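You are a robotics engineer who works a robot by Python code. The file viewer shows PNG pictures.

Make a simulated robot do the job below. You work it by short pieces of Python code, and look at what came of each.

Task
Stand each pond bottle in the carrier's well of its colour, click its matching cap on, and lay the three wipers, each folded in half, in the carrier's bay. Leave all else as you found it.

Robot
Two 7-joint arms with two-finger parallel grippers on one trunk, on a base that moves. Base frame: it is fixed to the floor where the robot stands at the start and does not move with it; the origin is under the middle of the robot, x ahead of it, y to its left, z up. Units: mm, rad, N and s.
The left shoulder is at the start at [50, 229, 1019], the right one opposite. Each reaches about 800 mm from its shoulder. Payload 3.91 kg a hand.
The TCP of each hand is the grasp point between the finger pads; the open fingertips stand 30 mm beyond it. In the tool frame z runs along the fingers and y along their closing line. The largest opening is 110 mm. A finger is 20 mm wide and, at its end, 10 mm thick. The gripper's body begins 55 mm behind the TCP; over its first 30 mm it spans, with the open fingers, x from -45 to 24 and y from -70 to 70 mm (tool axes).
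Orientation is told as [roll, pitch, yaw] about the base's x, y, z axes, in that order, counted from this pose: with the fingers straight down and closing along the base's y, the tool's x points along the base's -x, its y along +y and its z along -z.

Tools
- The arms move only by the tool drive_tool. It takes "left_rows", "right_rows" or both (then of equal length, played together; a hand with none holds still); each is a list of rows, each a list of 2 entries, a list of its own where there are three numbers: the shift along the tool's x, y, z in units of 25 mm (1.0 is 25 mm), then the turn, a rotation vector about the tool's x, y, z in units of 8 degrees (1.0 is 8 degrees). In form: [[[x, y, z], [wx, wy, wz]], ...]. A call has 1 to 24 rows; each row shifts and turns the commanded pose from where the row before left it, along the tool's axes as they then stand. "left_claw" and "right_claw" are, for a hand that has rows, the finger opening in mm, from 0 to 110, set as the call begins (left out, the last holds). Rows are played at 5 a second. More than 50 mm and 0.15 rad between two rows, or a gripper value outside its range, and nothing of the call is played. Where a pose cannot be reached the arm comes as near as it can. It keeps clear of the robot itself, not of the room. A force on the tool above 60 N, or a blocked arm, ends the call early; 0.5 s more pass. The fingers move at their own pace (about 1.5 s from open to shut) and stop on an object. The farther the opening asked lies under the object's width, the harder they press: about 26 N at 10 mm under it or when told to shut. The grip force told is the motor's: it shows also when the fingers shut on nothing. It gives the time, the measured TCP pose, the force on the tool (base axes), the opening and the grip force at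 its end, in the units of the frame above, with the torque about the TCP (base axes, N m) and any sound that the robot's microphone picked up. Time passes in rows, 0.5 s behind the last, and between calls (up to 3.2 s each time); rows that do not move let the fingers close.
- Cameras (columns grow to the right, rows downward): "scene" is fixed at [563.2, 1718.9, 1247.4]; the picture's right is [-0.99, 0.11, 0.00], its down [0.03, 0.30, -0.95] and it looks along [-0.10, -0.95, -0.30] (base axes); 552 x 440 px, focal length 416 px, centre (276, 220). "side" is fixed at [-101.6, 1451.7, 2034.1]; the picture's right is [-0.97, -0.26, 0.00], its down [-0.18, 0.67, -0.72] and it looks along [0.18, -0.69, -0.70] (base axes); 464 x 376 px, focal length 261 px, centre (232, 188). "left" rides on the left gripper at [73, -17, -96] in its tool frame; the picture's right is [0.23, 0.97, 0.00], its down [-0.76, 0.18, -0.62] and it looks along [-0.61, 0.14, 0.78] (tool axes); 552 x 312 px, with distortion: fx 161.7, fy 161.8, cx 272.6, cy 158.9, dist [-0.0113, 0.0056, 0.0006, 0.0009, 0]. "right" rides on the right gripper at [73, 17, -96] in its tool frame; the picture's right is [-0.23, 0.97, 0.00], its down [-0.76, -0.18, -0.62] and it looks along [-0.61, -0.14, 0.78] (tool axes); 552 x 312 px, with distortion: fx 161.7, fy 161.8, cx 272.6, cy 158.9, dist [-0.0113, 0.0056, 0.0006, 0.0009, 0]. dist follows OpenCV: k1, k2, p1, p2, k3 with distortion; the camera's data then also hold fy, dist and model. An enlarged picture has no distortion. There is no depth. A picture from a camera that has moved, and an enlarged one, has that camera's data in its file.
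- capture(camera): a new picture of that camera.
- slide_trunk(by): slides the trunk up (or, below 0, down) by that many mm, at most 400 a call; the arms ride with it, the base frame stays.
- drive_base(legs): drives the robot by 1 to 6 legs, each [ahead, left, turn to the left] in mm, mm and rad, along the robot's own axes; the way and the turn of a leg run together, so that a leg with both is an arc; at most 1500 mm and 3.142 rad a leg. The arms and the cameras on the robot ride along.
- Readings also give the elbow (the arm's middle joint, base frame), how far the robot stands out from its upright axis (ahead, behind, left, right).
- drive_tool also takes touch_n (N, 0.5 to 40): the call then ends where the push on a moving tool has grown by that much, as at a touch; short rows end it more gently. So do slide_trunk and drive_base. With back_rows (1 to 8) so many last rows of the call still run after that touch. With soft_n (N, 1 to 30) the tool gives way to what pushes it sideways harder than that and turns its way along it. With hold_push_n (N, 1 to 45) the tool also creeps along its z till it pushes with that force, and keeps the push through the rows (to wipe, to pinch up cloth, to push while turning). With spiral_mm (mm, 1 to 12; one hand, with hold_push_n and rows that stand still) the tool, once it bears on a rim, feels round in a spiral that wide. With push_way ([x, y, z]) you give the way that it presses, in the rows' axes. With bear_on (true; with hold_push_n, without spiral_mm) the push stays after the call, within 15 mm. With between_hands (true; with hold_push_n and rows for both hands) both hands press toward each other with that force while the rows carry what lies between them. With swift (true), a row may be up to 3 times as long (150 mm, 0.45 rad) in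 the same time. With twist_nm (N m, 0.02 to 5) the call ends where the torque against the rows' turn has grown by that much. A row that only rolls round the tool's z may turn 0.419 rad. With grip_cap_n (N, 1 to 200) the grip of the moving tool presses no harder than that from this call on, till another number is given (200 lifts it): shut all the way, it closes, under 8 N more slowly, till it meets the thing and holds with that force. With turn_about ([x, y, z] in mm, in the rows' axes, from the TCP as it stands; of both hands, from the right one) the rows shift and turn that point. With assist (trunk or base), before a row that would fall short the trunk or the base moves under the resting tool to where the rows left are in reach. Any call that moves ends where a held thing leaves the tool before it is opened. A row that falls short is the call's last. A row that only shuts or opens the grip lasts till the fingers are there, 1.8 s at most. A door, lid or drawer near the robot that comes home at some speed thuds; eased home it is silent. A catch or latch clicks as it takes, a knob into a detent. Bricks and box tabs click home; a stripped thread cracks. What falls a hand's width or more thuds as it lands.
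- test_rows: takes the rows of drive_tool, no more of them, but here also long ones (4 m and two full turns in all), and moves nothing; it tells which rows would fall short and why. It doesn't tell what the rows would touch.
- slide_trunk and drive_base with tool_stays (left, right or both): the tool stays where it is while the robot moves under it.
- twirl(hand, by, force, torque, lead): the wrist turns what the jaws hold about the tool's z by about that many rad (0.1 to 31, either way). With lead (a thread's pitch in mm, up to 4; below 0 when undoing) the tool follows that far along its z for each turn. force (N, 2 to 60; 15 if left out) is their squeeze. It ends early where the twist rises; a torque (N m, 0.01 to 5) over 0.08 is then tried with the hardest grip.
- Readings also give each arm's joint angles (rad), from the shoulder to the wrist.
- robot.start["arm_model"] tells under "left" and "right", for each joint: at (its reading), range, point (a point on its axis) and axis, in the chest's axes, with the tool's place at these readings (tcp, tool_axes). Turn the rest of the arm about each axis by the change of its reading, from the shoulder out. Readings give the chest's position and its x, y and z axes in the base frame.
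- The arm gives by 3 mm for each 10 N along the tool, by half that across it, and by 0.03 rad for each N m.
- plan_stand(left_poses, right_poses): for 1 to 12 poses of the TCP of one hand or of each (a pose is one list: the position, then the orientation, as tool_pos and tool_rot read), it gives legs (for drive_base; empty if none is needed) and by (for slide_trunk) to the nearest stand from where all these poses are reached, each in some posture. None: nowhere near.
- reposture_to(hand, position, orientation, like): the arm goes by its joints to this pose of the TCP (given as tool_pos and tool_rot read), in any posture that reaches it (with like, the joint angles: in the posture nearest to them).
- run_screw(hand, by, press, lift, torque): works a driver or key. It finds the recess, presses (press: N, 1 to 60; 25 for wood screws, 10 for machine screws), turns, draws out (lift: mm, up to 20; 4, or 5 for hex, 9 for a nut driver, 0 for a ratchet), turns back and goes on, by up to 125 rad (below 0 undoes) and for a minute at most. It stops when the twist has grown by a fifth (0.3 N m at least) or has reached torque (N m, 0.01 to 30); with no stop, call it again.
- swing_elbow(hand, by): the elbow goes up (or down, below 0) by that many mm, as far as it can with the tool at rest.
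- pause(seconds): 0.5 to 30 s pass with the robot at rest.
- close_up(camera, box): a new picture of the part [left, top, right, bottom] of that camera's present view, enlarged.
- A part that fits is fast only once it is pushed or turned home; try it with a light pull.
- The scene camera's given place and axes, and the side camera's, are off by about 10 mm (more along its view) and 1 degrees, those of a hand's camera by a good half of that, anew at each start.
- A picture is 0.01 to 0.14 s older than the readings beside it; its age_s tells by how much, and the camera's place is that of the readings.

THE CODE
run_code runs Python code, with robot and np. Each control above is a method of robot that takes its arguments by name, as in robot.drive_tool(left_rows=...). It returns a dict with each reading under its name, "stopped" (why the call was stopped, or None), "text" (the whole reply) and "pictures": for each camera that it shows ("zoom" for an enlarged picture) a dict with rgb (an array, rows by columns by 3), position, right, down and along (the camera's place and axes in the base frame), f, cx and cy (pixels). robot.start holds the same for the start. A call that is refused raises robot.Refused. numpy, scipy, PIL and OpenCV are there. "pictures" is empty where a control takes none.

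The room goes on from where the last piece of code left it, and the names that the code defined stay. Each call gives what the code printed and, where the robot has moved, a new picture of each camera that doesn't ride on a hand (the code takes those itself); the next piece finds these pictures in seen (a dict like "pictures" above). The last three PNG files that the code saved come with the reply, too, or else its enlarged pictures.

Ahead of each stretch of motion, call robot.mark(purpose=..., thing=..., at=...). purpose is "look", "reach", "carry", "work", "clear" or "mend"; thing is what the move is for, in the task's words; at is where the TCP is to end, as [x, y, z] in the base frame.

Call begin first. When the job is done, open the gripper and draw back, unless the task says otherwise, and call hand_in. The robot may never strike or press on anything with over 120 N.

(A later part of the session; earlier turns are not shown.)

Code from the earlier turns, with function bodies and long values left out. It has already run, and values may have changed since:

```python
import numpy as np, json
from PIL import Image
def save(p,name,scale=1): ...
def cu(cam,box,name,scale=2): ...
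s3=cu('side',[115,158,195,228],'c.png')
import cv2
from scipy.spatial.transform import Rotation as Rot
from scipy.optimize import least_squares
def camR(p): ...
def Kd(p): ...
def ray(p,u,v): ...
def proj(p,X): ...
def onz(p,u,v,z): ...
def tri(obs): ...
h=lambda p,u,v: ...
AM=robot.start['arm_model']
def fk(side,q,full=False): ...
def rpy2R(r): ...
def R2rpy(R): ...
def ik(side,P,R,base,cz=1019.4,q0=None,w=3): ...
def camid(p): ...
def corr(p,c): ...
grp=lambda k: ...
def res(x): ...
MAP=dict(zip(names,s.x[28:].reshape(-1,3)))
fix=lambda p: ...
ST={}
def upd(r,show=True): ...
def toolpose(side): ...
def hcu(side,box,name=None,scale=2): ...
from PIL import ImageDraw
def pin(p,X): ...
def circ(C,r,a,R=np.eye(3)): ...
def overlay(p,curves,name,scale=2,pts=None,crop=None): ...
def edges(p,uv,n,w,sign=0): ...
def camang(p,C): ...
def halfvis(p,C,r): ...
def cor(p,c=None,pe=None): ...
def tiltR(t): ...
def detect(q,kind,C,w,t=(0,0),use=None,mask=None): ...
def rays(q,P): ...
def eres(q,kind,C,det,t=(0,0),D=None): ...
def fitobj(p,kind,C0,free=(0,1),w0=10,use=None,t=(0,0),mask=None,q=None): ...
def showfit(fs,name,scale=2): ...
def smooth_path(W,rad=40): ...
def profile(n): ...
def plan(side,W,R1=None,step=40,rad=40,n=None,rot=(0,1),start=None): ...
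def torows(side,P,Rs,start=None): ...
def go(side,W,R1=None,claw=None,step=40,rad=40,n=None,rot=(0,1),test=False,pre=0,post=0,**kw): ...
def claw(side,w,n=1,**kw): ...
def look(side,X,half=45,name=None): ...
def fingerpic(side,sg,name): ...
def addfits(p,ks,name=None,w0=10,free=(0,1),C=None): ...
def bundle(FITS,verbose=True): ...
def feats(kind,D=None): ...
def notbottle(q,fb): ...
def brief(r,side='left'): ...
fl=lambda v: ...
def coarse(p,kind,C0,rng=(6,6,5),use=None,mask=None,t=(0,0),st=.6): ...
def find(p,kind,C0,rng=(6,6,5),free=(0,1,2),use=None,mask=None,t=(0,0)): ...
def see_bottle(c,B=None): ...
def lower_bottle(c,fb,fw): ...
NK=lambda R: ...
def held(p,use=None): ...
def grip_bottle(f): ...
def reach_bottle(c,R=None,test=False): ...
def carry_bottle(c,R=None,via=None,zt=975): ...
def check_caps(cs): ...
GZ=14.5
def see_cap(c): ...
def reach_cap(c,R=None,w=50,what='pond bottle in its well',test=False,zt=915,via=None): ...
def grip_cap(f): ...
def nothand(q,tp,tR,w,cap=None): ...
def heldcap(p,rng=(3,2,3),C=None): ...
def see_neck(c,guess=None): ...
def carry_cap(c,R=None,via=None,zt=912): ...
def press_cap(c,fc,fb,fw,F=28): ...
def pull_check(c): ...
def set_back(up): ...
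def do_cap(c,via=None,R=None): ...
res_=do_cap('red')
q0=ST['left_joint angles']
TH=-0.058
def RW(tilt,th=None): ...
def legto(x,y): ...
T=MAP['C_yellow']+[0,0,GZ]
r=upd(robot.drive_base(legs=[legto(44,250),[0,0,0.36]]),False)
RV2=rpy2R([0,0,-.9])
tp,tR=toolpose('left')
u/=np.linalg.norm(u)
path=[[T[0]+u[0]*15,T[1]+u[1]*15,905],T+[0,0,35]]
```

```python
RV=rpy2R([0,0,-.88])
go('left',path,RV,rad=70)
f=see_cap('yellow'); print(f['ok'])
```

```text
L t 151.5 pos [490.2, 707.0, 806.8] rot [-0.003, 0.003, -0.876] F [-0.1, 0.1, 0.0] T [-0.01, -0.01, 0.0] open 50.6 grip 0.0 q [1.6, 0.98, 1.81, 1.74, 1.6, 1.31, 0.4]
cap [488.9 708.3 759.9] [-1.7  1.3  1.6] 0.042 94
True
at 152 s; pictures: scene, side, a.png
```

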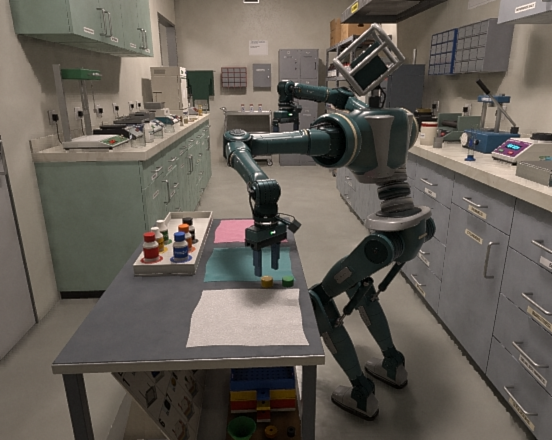

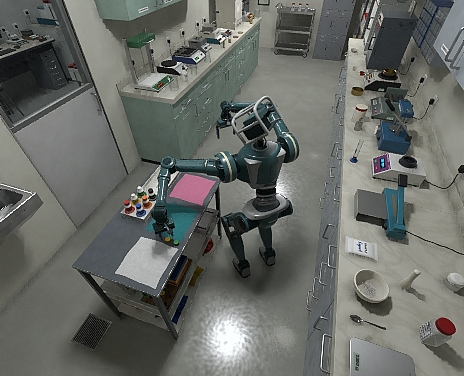

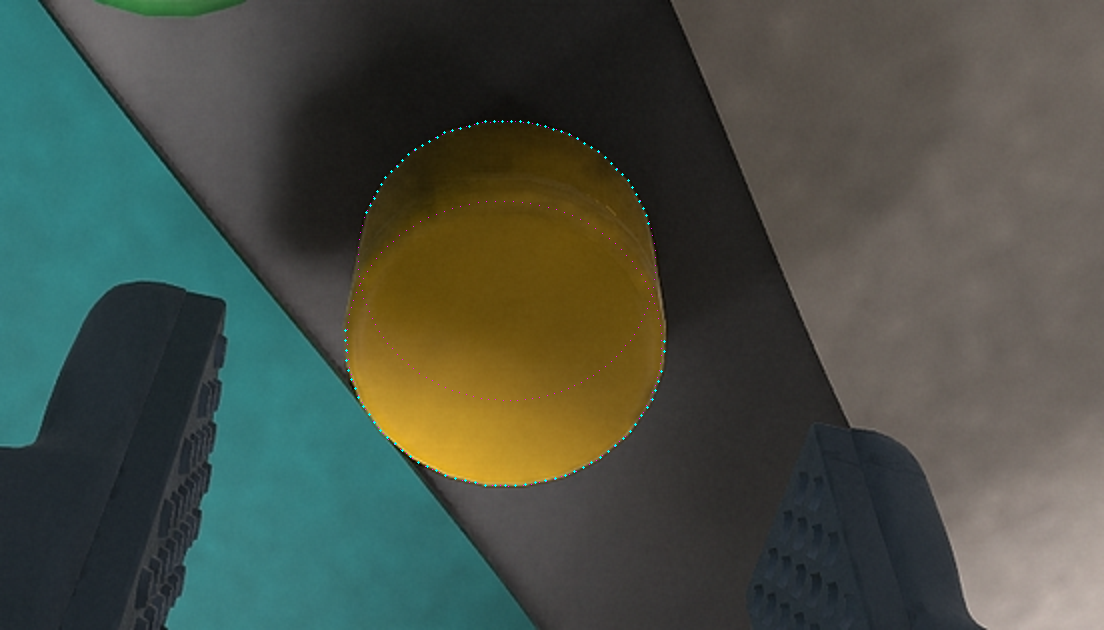

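```python
GZ=15.3
res_=do_cap('yellow')
if res_ and res_[1]>.6*res_[0]>1.5:
    set_back(res_[0]); f=reach_cap('green',what='yellow cap'); print(f['ok'])
```

```text
cap [488.9 708.3 760. ] [-1.7  1.4  1.6] 0.042 95
L t 152.3 pos [490.0, 708.5, 775.7] rot [-0.003, 0.003, -0.876] F [-0.1, 0.0, 0.2] T [0.0, -0.02, 0.0] open 50.6 grip 0.0 q [1.58, 1.01, 1.91, 1.71, 1.61, 1.22, 0.4]
L t 153.0 pos [489.5, 708.7, 775.8] rot [0.004, -0.002, -0.876] F [-0.2, 0.1, 0.0] T [-0.02, -0.03, 0.0] open 31.0 grip 26.1 q [1.59, 1.02, 1.91, 1.72, 1.62, 1.22, 0.39]
L t 156.4 pos [806.1, 508.3, 892.7] rot [-0.003, 0.0, -0.881] F [-0.3, 0.2, 0.0] T [-0.03, -0.04, 0.0] open 31.0 grip 26.1 q [1.58, 0.7, 1.57, 0.84, 1.56, 1.58, 1.59]
heldcap [806.  508.3 876.5] tool [ 0.   0.  16.2] 0.037 72
neck [806.8 507.9 845.5] 0.038 89 well [806.6 507.7 773.1] 0.049 58
corr [ 0.7 -0.5]
L t 158.5 pos [806.5, 508.0, 866.9] rot [-0.003, 0.0, -0.881] F [-0.1, 0.2, 0.8] T [-0.02, -0.03, 0.0] open 31.0 grip 26.2 q [1.53, 0.7, 1.62, 0.83, 1.58, 1.54, 1.59]
  !! ["stopped in row 8 (left hand): the force on the tool changed by as much as was asked; the commanded pose now lies on the row's line, as far along as the tool got"]
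bears at -0.4
L t 160.0 pos [806.1, 507.8, 863.5] rot [0.004, -0.002, -0.881] F [-0.3, 0.4, 23.8] T [-0.05, -0.02, -0.01] open 31.2 grip 26.3 q [1.52, 0.7, 1.63, 0.82, 1.58, 1.52, 1.59]
  !! ['heard: snap']
heldcap [806.2 508.  849.2] tool [ 0.1  0.1 14.3] 0.039 73
neck [805.5 508.6 844.9] 0.032 89 well [806.5 508.3 772.9] 0.049 57
cap over ring 76.3
L t 160.9 pos [806.9, 507.4, 871.3] rot [-0.003, 0.0, -0.882] F [-0.1, 0.0, -0.5] T [0.0, -0.02, 0.0] open 31.0 grip 25.6 q [1.54, 0.7, 1.61, 0.83, 1.57, 1.54, 1.59]
heldcap [806.8 507.8 857.3] tool [ 0.4  0.2 14. ] 0.028 74
hand rose 7.8 bottle rose 8.5
L t 161.6 pos [806.8, 507.7, 863.6] rot [-0.003, 0.002, -0.882] F [0.0, 0.0, -0.2] T [-0.01, 0.0, -0.01] open 31.0 grip 26.3 q [1.52, 0.7, 1.63, 0.83, 1.58, 1.53, 1.59]
L t 162.4 pos [806.9, 507.7, 863.7] rot [-0.003, 0.002, -0.882] F [0.1, 0.0, 0.2] T [0.01, 0.02, 0.0] open 49.9 grip 0.0 q [1.52, 0.7, 1.63, 0.83, 1.58, 1.53, 1.59]
L t 166.1 pos [435.4, 714.5, 808.9] rot [-0.002, -0.001, -0.882] F [-0.1, 0.0, 0.1] T [0.01, -0.01, -0.01] open 49.9 grip 0.2 q [1.63, 1.07, 1.8, 1.84, 1.62, 1.3, 0.21]
cap [434.3 714.  760.3] [-1.   0.   1.9] 0.032 64
True
at 166 s; pictures: scene, side, b.png, c.png, a.png
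```

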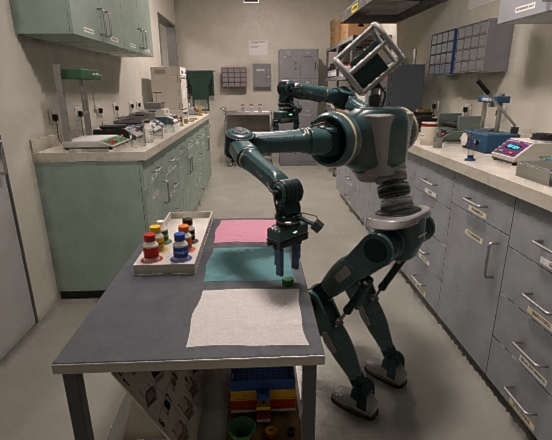

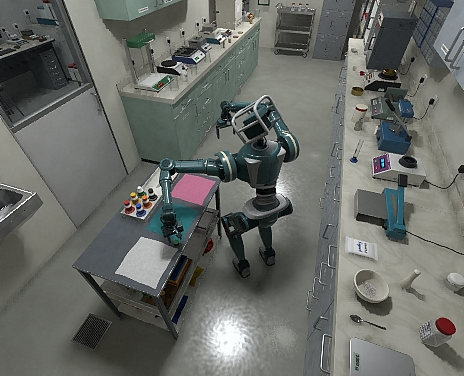

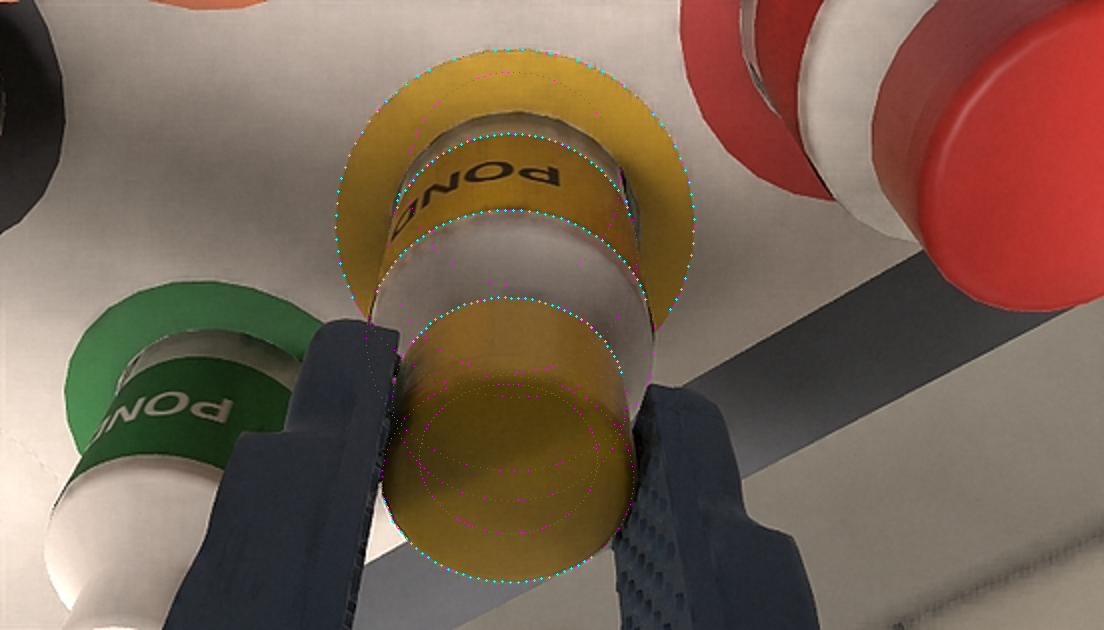

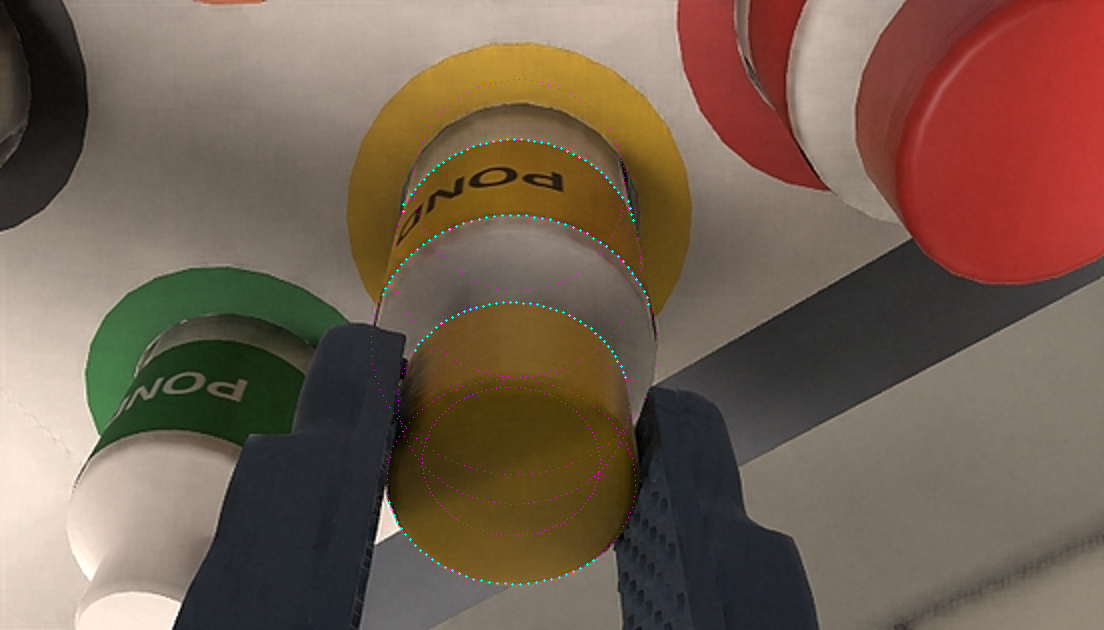

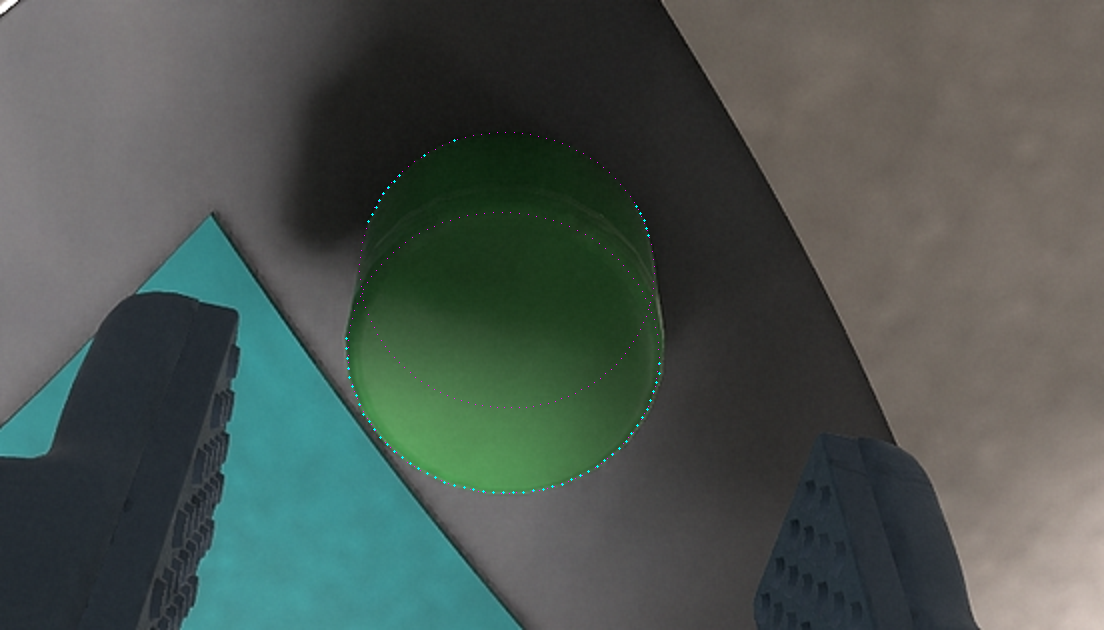

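```python
res_=do_cap('green')
if res_ and res_[1]>.6*res_[0]>1.5:
    set_back(res_[0])
    V1=hcu('left',[0,0,300,200],'a.png')
```

```text
cap [434.2 714.1 760.4] [-1.1  0.1  2. ] 0.032 61
L t 166.9 pos [433.9, 714.9, 775.3] rot [-0.003, -0.002, -0.883] F [0.0, 0.2, 0.0] T [-0.03, -0.01, -0.01] open 49.9 grip 0.1 q [1.64, 1.11, 1.9, 1.81, 1.63, 1.18, 0.2]
L t 167.7 pos [433.9, 714.8, 775.4] rot [-0.002, -0.002, -0.881] F [0.0, 0.2, 0.0] T [-0.02, -0.02, -0.01] open 31.0 grip 25.9 q [1.64, 1.11, 1.9, 1.81, 1.63, 1.18, 0.2]
L t 171.5 pos [802.5, 438.8, 892.9] rot [-0.002, 0.0, -0.881] F [-0.2, 0.1, -0.2] T [-0.01, -0.02, 0.0] open 31.0 grip 25.8 q [1.58, 0.51, 1.56, 0.98, 1.56, 1.58, 1.63]
heldcap [803.1 438.8 877.7] tool [-0.4  0.5 15.2] 0.026 75
neck [801.2 438.7 845.9] 0.048 108 well [802.  437.8 772.6] 0.044 57
corr [-1.6 -0.5]
L t 173.8 pos [800.8, 438.3, 865.3] rot [0.0, 0.0, -0.881] F [0.1, 0.2, 0.9] T [-0.01, -0.01, 0.0] open 31.0 grip 26.1 q [1.54, 0.5, 1.61, 1.0, 1.59, 1.54, 1.63]
  !! ["stopped in row 9 (left hand): the force on the tool changed by as much as was asked; the commanded pose now lies on the row's line, as far along as the tool got"]
bears at -0.5
L t 175.2 pos [800.4, 438.7, 862.2] rot [0.007, -0.004, -0.881] F [0.5, 0.0, 23.5] T [-0.06, -0.02, -0.01] open 31.0 grip 25.7 q [1.52, 0.5, 1.62, 0.99, 1.59, 1.52, 1.63]
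  !! ['heard: snap']
heldcap [801.1 438.5 848.8] tool [-0.6  0.3 13.4] 0.025 72
neck [800.6 438.8 843.5] 0.019 89 well [801.7 438.5 772.4] 0.045 57
cap over ring 76.5
L t 176.2 pos [801.5, 438.6, 868.7] rot [-0.002, 0.0, -0.882] F [-0.1, 0.2, -0.6] T [-0.02, -0.01, 0.0] open 31.0 grip 26.1 q [1.54, 0.5, 1.6, 0.99, 1.58, 1.54, 1.63]
heldcap [801.9 438.5 855.5] tool [-0.3  0.3 13.2] 0.025 73
hand rose 6.5 bottle rose 7.1
L t 177.0 pos [801.5, 438.7, 862.5] rot [-0.002, 0.0, -0.882] F [-0.1, 0.2, -0.4] T [-0.03, -0.02, -0.01] open 31.0 grip 25.7 q [1.53, 0.5, 1.61, 0.99, 1.59, 1.53, 1.63]
at 177 s; pictures: scene, side, b.png, c.png, a.png
```

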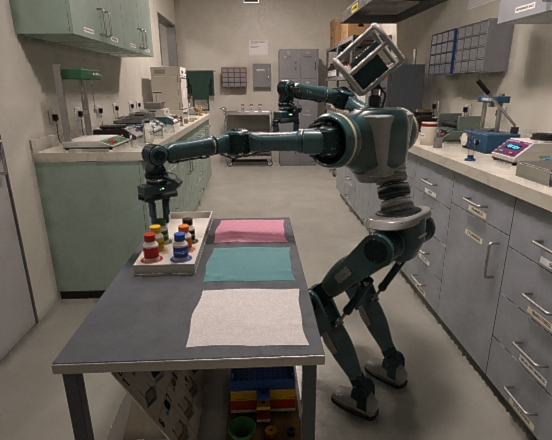

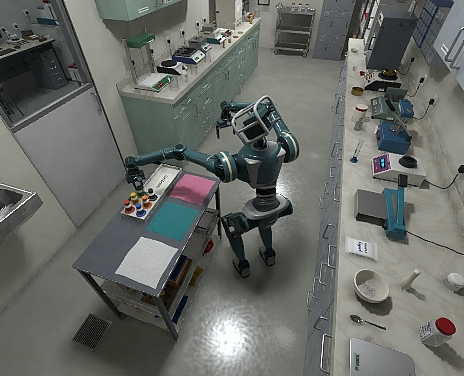

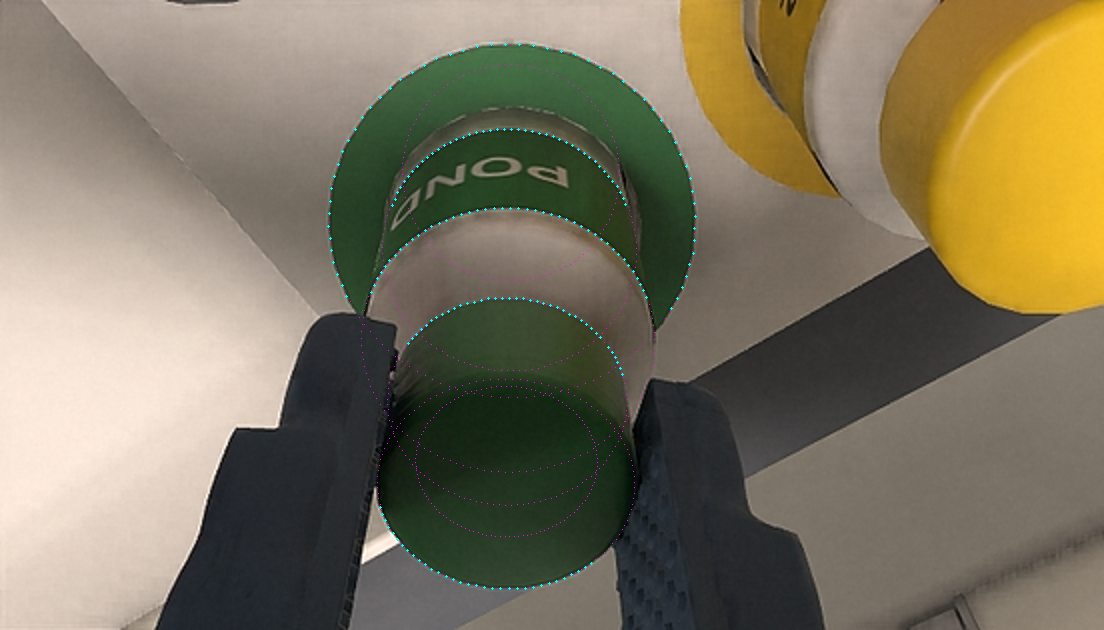

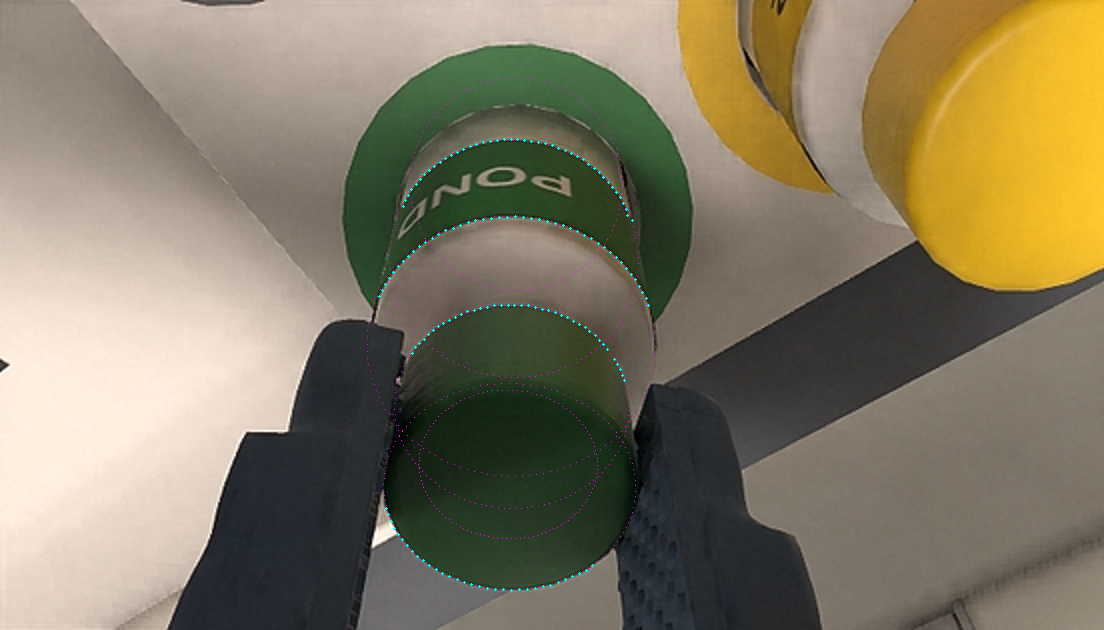

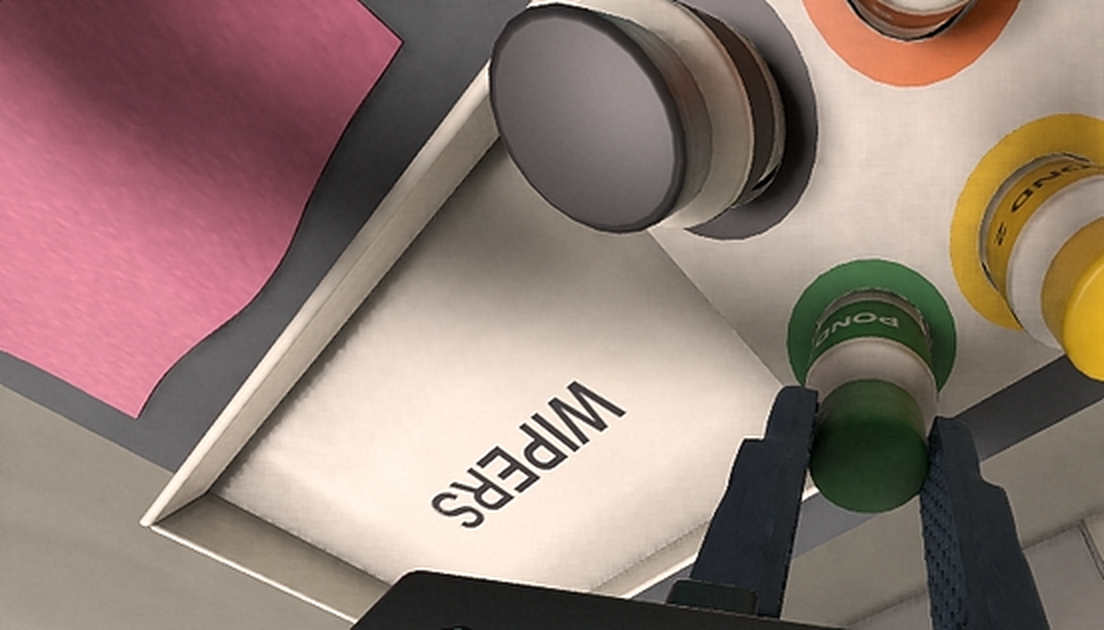

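```python
def ortho(p,z,xr,yr,s=2.):
    q=cor(p); xs=np.arange(xr[1],xr[0],-1/s); ys=np.arange(yr[1],yr[0],-1/s)   # up = +x, left = +y
    X,Y=np.meshgrid(xs,ys,indexing='ij'); uv=pin(q,np.c_[X.ravel(),Y.ravel(),np.full(X.size,z)])-.5
    im=cv2.remap(p['rgb'].astype(np.uint8),uv[:,0].reshape(X.shape).astype(np.float32),uv[:,1].reshape(X.shape).astype(np.float32),cv2.INTER_CUBIC)
    return im,X,Y
def orthosave(p,z,xr,yr,name,s=2.,marks=(),grid=50):
    im,X,Y=ortho(p,z,xr,yr,s); I=Image.fromarray(im); d=ImageDraw.Draw(I)
    for x in range(int(np.ceil(xr[0]/grid)*grid),int(xr[1]),grid):
        for y in range(int(np.ceil(yr[0]/grid)*grid),int(yr[1]),grid):
            u,v=(yr[1]-y)*s,(xr[1]-x)*s; d.line((u-3,v,u+3,v),fill=(255,255,0)); d.line((u,v-3,u,v+3),fill=(255,255,0))
        d.text((2,(xr[1]-x)*s-5),str(x),fill=(255,255,0))
    for y in range(int(np.ceil(yr[0]/grid)*grid),int(yr[1]),grid): d.text(((yr[1]-y)*s-8,2),str(y),fill=(255,255,0))
    for m in marks:
        u,v=(yr[1]-m[1])*s,(xr[1]-m[0])*s; d.ellipse((u-3,v-3,u+3,v+3),outline=(255,0,0))
    I.save(name)
def fcu(cam,X,pad=4):
    p0=robot.start['pictures'][cam]; uv=pin(fix(p0),np.array(X,float))
    return robot.close_up(camera=cam,box=[int(uv[:,0].min()-pad),int(uv[:,1].min()-pad),int(uv[:,0].max()+pad),int(uv[:,1].max()+pad)])['pictures']['zoom']
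q=fix(s3)
BAY={k:onz(q,u/2,v/2,774) for k,(u,v) in dict(far_r=(539,65),near_r=(744,109),near_l=(529,403),far_l=(305,345)).items()}
print(BAY); print('floor corner',onz(q,545/2,92/2,746),onz(q,725/2,132/2,746))
print('V1',onz(cor(V1),155/2,523/2,772.5),onz(cor(V1),211/2,493/2,744.5))
pw=fcu('side',[[370,100,740],[680,100,740],[410,1010,740],[700,1010,740]])
orthosave(pw,740,(340,900),(80,1030),'a.png',s=1.3)
def cloth(p,z,xr,yr,col):
    im,X,Y=ortho(p,z,xr,yr,2.); f=cv2.GaussianBlur(im,(0,0),1.5).astype(float); R_,G_,B_=f[...,0],f[...,1],f[...,2]
    v={'pink':R_-G_,'teal':G_-R_,'white':f.mean(2)}[col]
    c=v[v.shape[0]//2-60:v.shape[0]//2+60,v.shape[1]//2-60:v.shape[1]//2+60]; hi=np.median(c); lo=np.percentile(v,3) if col=='white' else 0
    m=(v>(hi+lo)/2).astype(np.uint8); m=cv2.morphologyEx(m,cv2.MORPH_OPEN,np.ones((3,3)))
    cs,_=cv2.findContours(m,cv2.RETR_EXTERNAL,cv2.CHAIN_APPROX_NONE); c=max(cs,key=cv2.contourArea)[:,0]
    P=np.c_[X[c[:,1],c[:,0]],Y[c[:,1],c[:,0]]]; cen=P.mean(0); Q=P-cen
    K=[P[np.argmax(Q@d)] for d in ([-1,1],[-1,-1],[1,-1],[1,1])]   # near-left, near-right, far-right, far-left
    mm=np.zeros_like(m); cv2.drawContours(mm,[c[:,None]],-1,1,-1)
    return dict(P=P,K=np.array(K),cen=np.array([X[mm>0].mean(),Y[mm>0].mean()]),area=mm.sum()/4)
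CL={}
for col,xr,yr in(('pink',(355,660),(108,410)),('teal',(375,670),(405,708)),('white',(395,700),(705,1005))):
    pp=fcu('side',[[x,y,740] for x in xr for y in yr]); c=cloth(pp,740,xr,yr,col); CL[col]=c
    K=c['K']; print(col,K.tolist(),'cen',c['cen'],'corner mean',K.mean(0),'area',c['area'],'sides',np.linalg.norm(K-np.roll(K,1,0),axis=1))
    if col=='pink': orthosave(pp,740,xr,yr,'b.png',s=3,marks=K)
```

```text
{'far_r': array([819.7,  99.3, 774. ]), 'near_r': array([659.4, 107. , 774. ]), 'near_l': array([677.1, 407. , 774. ]), 'far_l': array([838.9, 396.8, 774. ])}
floor corner [822.4  96.2 746. ] [679.4 103.9 746. ]
V1 [660.4 110.9 772.5] [660.4 104.9 744.5]
pink [[393.5, 393.5], [374.0, 147.0], [623.5, 124.5], [642.0, 371.5]] cen [512.2 255.5] corner mean [508.2 259.1] area 61980.25 sides [249.5 247.3 250.5 247.7]
teal [[411.5, 693.0], [392.0, 446.0], [641.0, 423.0], [661.0, 670.5]] cen [530.4 555. ] corner mean [526.4 558.1] area 62228.25 sides [250.5 247.8 250.1 248.3]
white [[429.0, 991.5], [410.0, 744.5], [660.0, 722.0], [679.5, 969.5]] cen [548.7 853.9] corner mean [544.6 856.9] area 62031.5 sides [251.5 247.7 251.  248.3]
at 177 s; pictures: a.png, b.png
```

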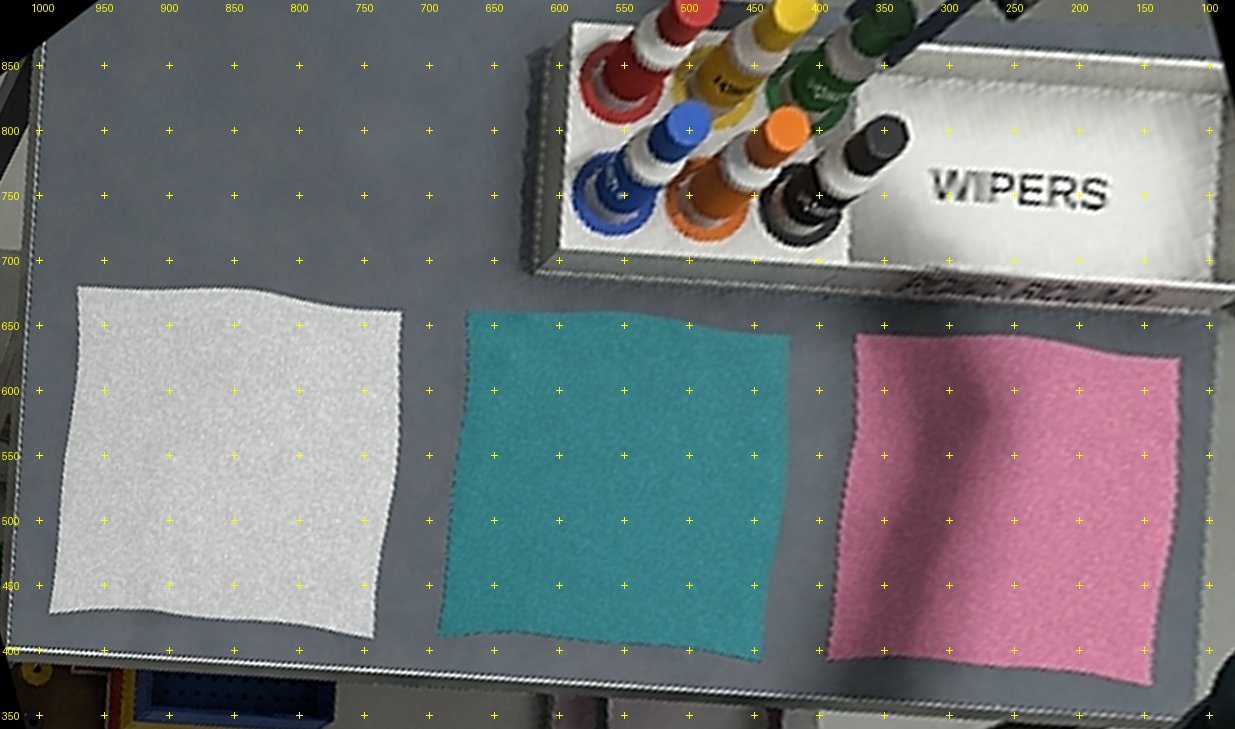

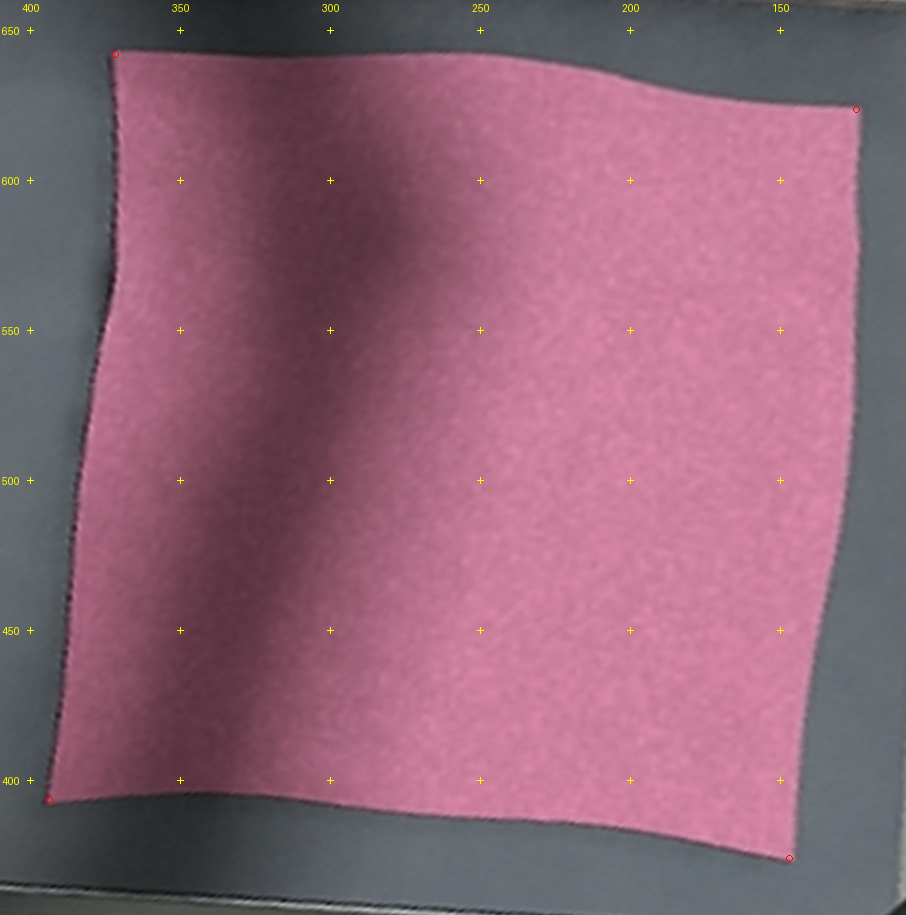

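```python
def pinchpts(c,d=88):
    K=c['K']; u=(K[0]-K[1])+(K[3]-K[2]); u/=np.linalg.norm(u); v=np.array([u[1],-u[0]]); Q=c['P']-c['cen']; a=Q@u; b=Q@v; out={}
    mid=(np.percentile(a[(abs(b)<60)&(a>0)],50)+np.percentile(a[(abs(b)<60)&(a<0)],50))/2
    for s,sg in(('left',1),('right',-1)):
        m=abs(a-sg*d)<25; out[s]=c['cen']+u*(sg*d+mid)+v*(np.median(b[m&(b>110)])+np.median(b[m&(b<-110)]))/2
    return out,-np.arctan2(u[0],u[1])
for col in CL: print(col,pinchpts(CL[col]))
def rows2(Wl,Rl,Wr,Rr,n=None,step=40,rad=40,rot=(0,1)):
    if n is None: n=max(len(plan('left',Wl,Rl,step,rad,None,rot)[0]),len(plan('right',Wr,Rr,step,rad,None,rot)[0]))
    return dict(left_rows=torows('left',*plan('left',Wl,Rl,step,rad,n,rot)),right_rows=torows('right',*plan('right',Wr,Rr,step,rad,n,rot)))
# the same motion as the turn would give, seen in the robot's own frame
X0_,Y0_,H0=ST['robot x, y, heading']; dH=TH-H0; Rz=Rot.from_euler('z',-dH).as_matrix(); c0=np.array([X0_,Y0_,0])
back=lambda P:Rz@(np.array(P,float)-c0)+c0
pp_,th=pinchpts(CL['pink']); tp,_=toolpose('left')
Ll=back([*pp_['left'],900]); Lr=back([*pp_['right'],900]); print(Ll,Lr)
print(robot.test_rows(**rows2([[tp[0],tp[1],930],[560,330,930],Ll],Rz@RW(0,th),[Lr],Rz@RW(0,th),n=24))['text'])
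qm=[1.62,0.47,-1.83,1.66,-1.55,1.34,2.7]
for tip,tl in (((520,343,739),0),((520,343,900),0),((865,335,885),55),((705,340,765),20)):
    R=RW(tl); q,e,er=ik('left',np.array(tip)-R[:,2]*30,R,(44,255,TH),1079,qm); print(tip,np.round(q,2).tolist(),round(e,1),round(er,3))
```

```text
pink ({'left': array([518.9, 342.3]), 'right': array([502.7, 167. ])}, np.float64(-0.07684936860750169))
teal ({'left': array([536.9, 641.6]), 'right': array([521. , 466.3])}, np.float64(-0.07970942147217526))
white ({'left': array([554.9, 940.3]), 'right': array([539.3, 765. ])}, np.float64(-0.07769967823103095))
[434.9 -29.1 900. ] [ 297.  -138.5  900. ]
left hand would fall short: row 16, 17, 18, 19, 20, 21, 22, 23, 24 (row 16: the arm would meet the robot's body; short by 25.0 mm and 0.052 rad; another posture of the arm reaches the last pose; with assist the robot looks for a place from which the rows are in reach)
(520, 343, 739) [1.52, 0.5, -1.89, 1.61, -1.63, 1.23, 2.7] 0.0 0.0
(520, 343, 900) [1.79, 0.55, -1.73, 1.68, -1.39, 1.51, 2.68] 0.0 0.0
(865, 335, 885) [1.56, 0.08, -1.97, 0.56, -1.95, 0.56, 2.47] 0.2 0.0
(705, 340, 765) [1.52, 0.29, -1.87, 1.03, -1.72, 1.03, 2.41] 0.1 0.0
at 177 s; pictures: scene, side
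```

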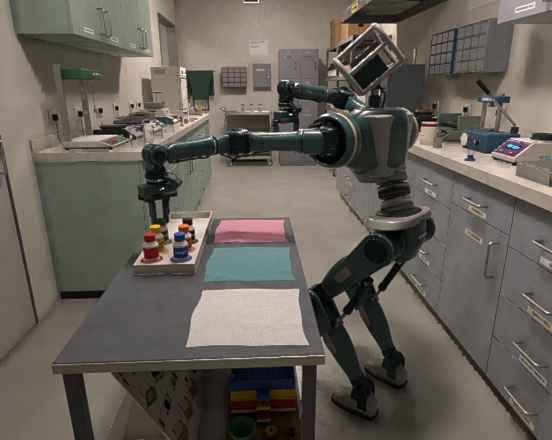

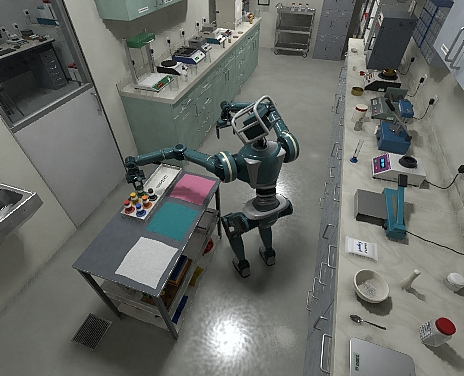

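```python
q=[1.8,1.0,-1.7,2.0,-1.4,1.5,2.7]; out=[]
for H in np.linspace(H0,TH,5):
    q,e,er=ik('left',[545,340,980],rpy2R([0,0,-1.80]),(X0_,Y0_,H),1079,q); out.append(q); print(round(H,2),np.round(q,2).tolist(),round(e,1),round(er,3))
QL=out[0]
tp,_=toolpose('left'); Lr=back([*pp_['right'],900])
kw=rows2([[tp[0],tp[1],940],[700,400,1000]],None,[Lr],Rz@RW(0,th),rad=60)
print(len(kw['left_rows']),robot.test_rows(**kw)['text'])
```

```text
-0.87 [1.89, 1.81, -1.49, 2.21, -1.4, 1.92, 2.63] 0.0 0.0
-0.66 [1.84, 1.47, -1.53, 2.09, -1.39, 1.82, 2.65] 0.0 0.0
-0.46 [1.8, 1.13, -1.55, 1.93, -1.4, 1.75, 2.62] 0.0 0.0
-0.26 [1.77, 0.81, -1.55, 1.74, -1.41, 1.71, 2.54] 0.0 0.0
-0.06 [1.75, 0.5, -1.54, 1.52, -1.42, 1.69, 2.43] 0.0 0.0
16 every row is in reach
at 177 s; pictures: scene, side
```

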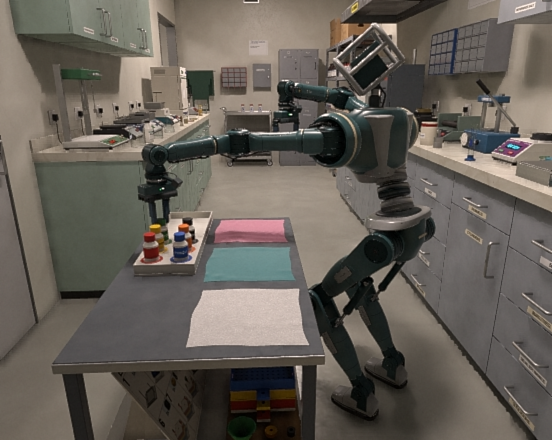

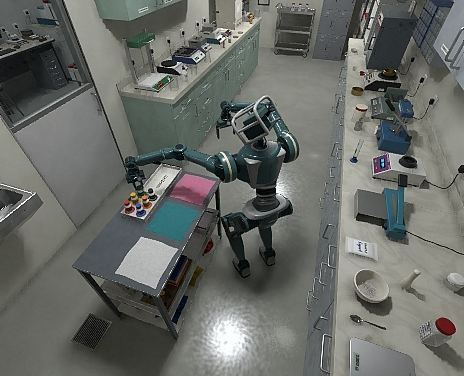

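```python
def go2(Wl,Rl,Wr,Rr,n=None,step=40,rad=40,rot=(0,1),claw=None,test=False,**kw):
    a=rows2(Wl,Rl,Wr,Rr,n,step,rad,rot)
    if test: print(len(a['left_rows']),robot.test_rows(**a)['text']); return
    if claw is not None: a['left_claw']=a['right_claw']=claw
    r=upd(robot.drive_tool(**a,**kw),False); brief(r,'both'); return r
tp,_=toolpose('left')
robot.mark(purpose='clear',thing='green cap',at=fl([tp[0],tp[1],940]))
claw('left',50)
robot.mark(purpose='reach',thing='pink wiper',at=fl([*pp_['left'],770]))
kw=rows2([[tp[0],tp[1],960],[680,380,1010]],None,[Lr],Rz@RW(0,th),rad=60)
r=upd(robot.drive_tool(**kw,right_claw=40),False); brief(r,'both')
try:
    r=upd(robot.reposture_to(hand='left',position=[545,340,980],orientation=[0,0,-1.80],like=[float(v) for v in QL]),False); brief(r,'both')
except robot.Refused as e: print('refused',e)
```

```text
L t 177.8 pos [801.5, 438.7, 862.6] rot [-0.002, 0.0, -0.882] F [-0.1, 0.1, 0.0] T [-0.01, -0.03, -0.01] open 49.9 grip 0.0 q [1.53, 0.5, 1.61, 0.99, 1.59, 1.53, 1.63]
L t 181.5 pos [680.0, 380.0, 1009.5] rot [-0.001, -0.002, -0.883] F [0.0, 0.1, -0.1] T [-0.01, 0.0, 0.0] open 49.9 grip 0.0 q [1.79, 0.06, 1.38, 1.64, 1.34, 1.73, 1.38]
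R t 181.5 pos [296.9, -139.0, 899.6] rot [0.002, -0.002, -2.457] F [0.1, 0.1, -0.4] T [-0.01, -0.01, 0.0] open 39.8 grip 0.0 q [1.82, 0.4, -1.85, 1.64, -1.35, 1.38, -0.36]
refused it found no way there; nothing moved
at 181 s; pictures: scene, side
```

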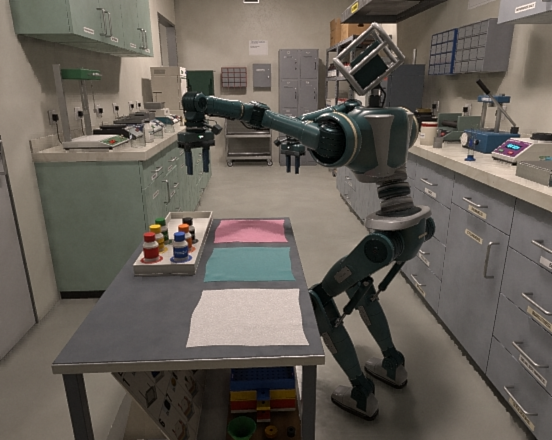

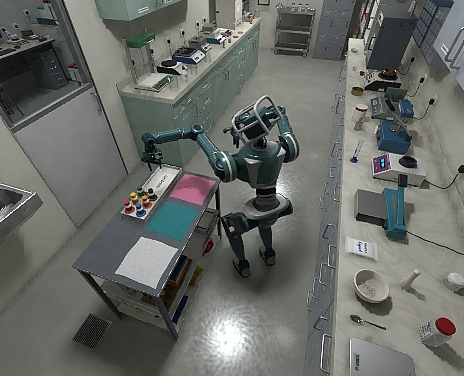

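```python
def fkw(side,q,base,cz):
    p,R,pts,_=fk(side,q,True); Rb=Rot.from_euler('z',base[2]).as_matrix(); o=np.array([base[0],base[1],cz]); return Rb@p+o,Rb@R,[Rb@x+o for x in pts]
def ik3(side,P,R,base,cz,q0,q3):
    rg=np.array(AM[side]['range'])
    def f(q):
        p,r,_=fkw(side,q,base,cz); return np.r_[p-P,300*Rot.from_matrix(r@R.T).as_rotvec(),300*(q[2]-q3)]
    s=least_squares(f,np.clip(q0,rg[:,0]+.03,rg[:,1]-.03),bounds=(rg[:,0]+.02,rg[:,1]-.02)); return s.x,np.linalg.norm(s.fun)
base=ST['robot x, y, heading']; qa=np.array(ST['left_joint angles'])
def dev(qa,qb):
    P=np.array([fkw('left',qa+(qb-qa)*t,base,1079)[0] for t in np.linspace(0,1,21)]); L=P[0]+np.linspace(0,1,21)[:,None]*(P[-1]-P[0])
    return round(np.linalg.norm(P-L,axis=1).max()),round(min(P[0,2],P[-1,2])-P[:,2].min())
print('direct',dev(qa,QL))
q=qa.copy(); chain=[]
for i,t in enumerate(np.linspace(0,1,9)):
    P=np.array([680,380,1010.])*(1-t)+t*np.array([545,340,980.]); yw=-.883*(1-t)-1.8*t; q3=qa[2]*(1-t)+QL[2]*t
    q,e=ik3('left',P,rpy2R([0,0,yw]),base,1079,q,q3); chain.append((P,yw,q.copy())); print(i,P,round(yw,2),np.round(q,2).tolist(),round(e,1),'elbow',fkw('left',q,base,1079)[2][3],dev(qa,q),dev(q,QL))
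```

```text
direct (444, 0)
0 [ 680.  380. 1010.] -0.88 [1.79, 0.08, 1.38, 1.63, 1.34, 1.73, 1.38] 0.0 elbow [ 476.4  164.9 1149. ] (0, 0) (445, 0)
1 [ 663.1  375.  1006.2] -1.0 [1.49, 0.09, 1.1, 1.74, 1.58, 1.99, 1.2] 31.8 elbow [ 482.4  160.3 1062.1] (4, 1) (391, 0)
2 [ 646.2  370.  1002.5] -1.11 [1.36, -0.02, 0.95, 1.9, 1.59, 1.99, 1.09] 113.4 elbow [ 455.6  139.1 1025. ] (11, 0) (365, 0)
3 [629.4 365.  998.8] -1.23 [1.2, -0.17, 0.76, 2.11, 1.56, 1.99, 1.0] 190.6 elbow [407.7 116.8 980.1] (19, 0) (331, 0)
4 [612.5 360.  995. ] -1.34 [0.93, -0.38, 0.46, 2.39, 1.51, 1.99, 0.98] 255.5 elbow [325.7 110.1 918.8] (29, 0) (287, 0)
5 [595.6 355.  991.2] -1.46 [0.35, -0.38, 0.09, 2.49, 1.83, 1.99, 1.45] 308.3 elbow [238.2 202.9 814.3] (57, 0) (281, 0)
6 [578.8 350.  987.5] -1.57 [0.05, -0.38, -0.24, 2.49, 1.84, 1.99, 1.71] 351.0 elbow [180.7 261.  794.5] (88, 0) (260, 0)
7 [561.9 345.  983.8] -1.69 [-0.21, -0.38, -0.61, 2.49, 1.7, 1.99, 1.88] 387.5 elbow [126.1 315.6 798.2] (114, 0) (225, 0)
8 [545. 340. 980.] -1.8 [-0.56, -0.38, -1.11, 2.49, 1.39, 1.99, 2.04] 412.6 elbow [ 56.9 387.7 836.3] (131, 0) (171, 0)
at 181 s; pictures: none, as the robot has not moved
```

```python
def pathinfo(qa,qb,base):
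    F=[fkw('left',qa+(qb-qa)*t,base,1079) for t in np.linspace(0,1,15)]; P=np.array([f[0] for f in F])
    d=P[-1]-P[0]; t=np.clip((P-P[0])@d/(d@d),0,1); dv=np.linalg.norm(P-P[0]-t[:,None]*d,axis=1).max()
    return dict(dev=dv,sink=min(P[0,2],P[-1,2])-P[:,2].min(),L=np.linalg.norm(np.diff(P,axis=0),axis=1).sum(),zmin=P[:,2].min(),ez=min(f[2][3][2] for f in F))
rr=lambda d:{k:round(float(v)) for k,v in d.items()}
print('now')
for P,tl in(([800,330,950],0),([830,330,950],0),([800,330,950],15),([770,340,940],15),([740,340,930],25)):
    R=Rot.from_euler('y',-np.radians(tl)).as_matrix()@rpy2R([0,0,-1.4])
    for q3 in(0.,-.4):
        q,e=ik3('left',np.array(P,float),R,base,1079,[1.2,.6,q3,.9,0,1.8,2],q3)
        print(P,tl,np.round(q,2).tolist(),round(e),rr(pathinfo(qa,q,base)),rr(pathinfo(q,QL,base)))
print('after the turn'); b2=(base[0],base[1],TH)
qe,_,_=ik('left',[*pp_['left'],900],RW(0,th),b2,1079,qm); print(fkw('left',qa,b2,1079)[0],rr(pathinfo(qa,qe,b2)))
for P,tl in(([600,620,930],0),([620,560,930],10),([640,500,940],10),([560,680,930],10)):
    R=RW(tl,0.4)
    for q3 in(0.,-.4):
        q,e=ik3('left',np.array(P,float),R,b2,1079,[1.2,.4,q3,.9,0,1.8,2],q3)
        print(P,tl,np.round(q,2).tolist(),round(e),rr(pathinfo(qa,q,b2)),rr(pathinfo(q,qe,b2)))
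```

```text
now
[800, 330, 950] 0 [-0.68, 2.2, 0.0, 1.0, -0.72, 1.29, 2.13] 0 {'dev': 362, 'sink': 0, 'L': 1207, 'zmin': 950, 'ez': 967} {'dev': 97, 'sink': 0, 'L': 348, 'zmin': 950, 'ez': 1063}
[800, 330, 950] 0 [1.05, 1.13, -0.4, 1.0, -2.17, 1.99, 2.22] 3 {'dev': 375, 'sink': 0, 'L': 1193, 'zmin': 948, 'ez': 1025} {'dev': 94, 'sink': 0, 'L': 338, 'zmin': 948, 'ez': 1025}
[830, 330, 950] 0 [-0.9, 2.27, 0.0, 0.72, -0.51, 1.35, 1.98] 0 {'dev': 346, 'sink': 0, 'L': 1142, 'zmin': 950, 'ez': 958} {'dev': 128, 'sink': 0, 'L': 424, 'zmin': 950, 'ez': 1063}
[830, 330, 950] 0 [1.24, 1.0, -0.4, 0.72, -2.41, 1.96, 2.04] 0 {'dev': 395, 'sink': 0, 'L': 1255, 'zmin': 950, 'ez': 1041} {'dev': 126, 'sink': 0, 'L': 412, 'zmin': 950, 'ez': 1041}
[800, 330, 950] 15 [-0.38, 2.04, 0.0, 1.32, -1.2, 1.1, 2.44] 0 {'dev': 379, 'sink': 0, 'L': 1272, 'zmin': 950, 'ez': 973} {'dev': 52, 'sink': 0, 'L': 286, 'zmin': 950, 'ez': 1063}
[800, 330, 950] 15 [0.81, 1.31, -0.4, 1.32, -2.03, 1.73, 2.41] 0 {'dev': 382, 'sink': 0, 'L': 1232, 'zmin': 950, 'ez': 1015} {'dev': 62, 'sink': 0, 'L': 295, 'zmin': 950, 'ez': 1033}
[770, 340, 940] 15 [-0.11, 1.8, -0.0, 1.5, -1.53, 1.3, 2.57] 0 {'dev': 367, 'sink': 0, 'L': 1226, 'zmin': 940, 'ez': 974} {'dev': 18, 'sink': 0, 'L': 233, 'zmin': 940, 'ez': 1063}
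[770, 340, 940] 15 [0.6, 1.5, -0.4, 1.5, -1.83, 1.59, 2.54] 0 {'dev': 385, 'sink': 0, 'L': 1248, 'zmin': 940, 'ez': 1010} {'dev': 37, 'sink': 0, 'L': 244, 'zmin': 940, 'ez': 1063}
[740, 340, 930] 25 [0.09, 1.57, 0.0, 1.69, -1.92, 1.47, 2.74] 29 {'dev': 359, 'sink': 0, 'L': 1187, 'zmin': 932, 'ez': 969} {'dev': 31, 'sink': 0, 'L': 229, 'zmin': 932, 'ez': 1063}
[740, 340, 930] 25 [0.08, 2.01, -0.41, 1.78, -1.59, 0.96, 2.83] 5 {'dev': 426, 'sink': 0, 'L': 1402, 'zmin': 930, 'ez': 1003} {'dev': 27, 'sink': 0, 'L': 215, 'zmin': 930, 'ez': 1063}
after the turn
[ 394.8  797.6 1011.7] {'dev': 529, 'sink': 0, 'L': 1434, 'zmin': 900, 'ez': 1121}
[600, 620, 930] 0 [1.1, 0.42, -0.04, 0.93, -2.84, 1.99, 1.81] 72 {'dev': 404, 'sink': 0, 'L': 1192, 'zmin': 900, 'ez': 969} {'dev': 167, 'sink': 0, 'L': 511, 'zmin': 900, 'ez': 969}
[600, 620, 930] 0 [1.0, 0.75, -0.44, 1.32, -2.21, 1.99, 2.19] 35 {'dev': 398, 'sink': 0, 'L': 1166, 'zmin': 913, 'ez': 968} {'dev': 71, 'sink': 0, 'L': 345, 'zmin': 900, 'ez': 968}
[620, 560, 930] 10 [0.91, 0.34, -0.06, 1.34, -2.84, 1.99, 1.97] 55 {'dev': 385, 'sink': 0, 'L': 1141, 'zmin': 904, 'ez': 915} {'dev': 138, 'sink': 0, 'L': 425, 'zmin': 900, 'ez': 915}
[620, 560, 930] 10 [0.99, 0.6, -0.42, 1.42, -2.41, 1.99, 2.27] 20 {'dev': 402, 'sink': 0, 'L': 1162, 'zmin': 921, 'ez': 951} {'dev': 75, 'sink': 0, 'L': 308, 'zmin': 900, 'ez': 951}
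[640, 500, 940] 10 [1.0, 0.24, -0.1, 1.25, -2.84, 1.99, 2.05] 64 {'dev': 392, 'sink': 0, 'L': 1152, 'zmin': 918, 'ez': 933} {'dev': 142, 'sink': 0, 'L': 399, 'zmin': 900, 'ez': 933}
[640, 500, 940] 10 [1.07, 0.4, -0.43, 1.29, -2.55, 1.99, 2.28] 28 {'dev': 411, 'sink': 0, 'L': 1183, 'zmin': 928, 'ez': 956} {'dev': 91, 'sink': 0, 'L': 300, 'zmin': 900, 'ez': 956}
[560, 680, 930] 10 [0.66, 0.83, -0.05, 1.61, -2.34, 1.99, 2.06] 35 {'dev': 342, 'sink': 0, 'L': 1072, 'zmin': 915, 'ez': 926} {'dev': 72, 'sink': 0, 'L': 404, 'zmin': 900, 'ez': 926}
[560, 680, 930] 10 [0.87, 0.98, -0.4, 1.55, -2.13, 1.94, 2.2] 0 {'dev': 382, 'sink': 0, 'L': 1142, 'zmin': 930, 'ez': 978} {'dev': 53, 'sink': 0, 'L': 367, 'zmin': 900, 'ez': 978}
at 181 s; pictures: none, as the robot has not moved
```

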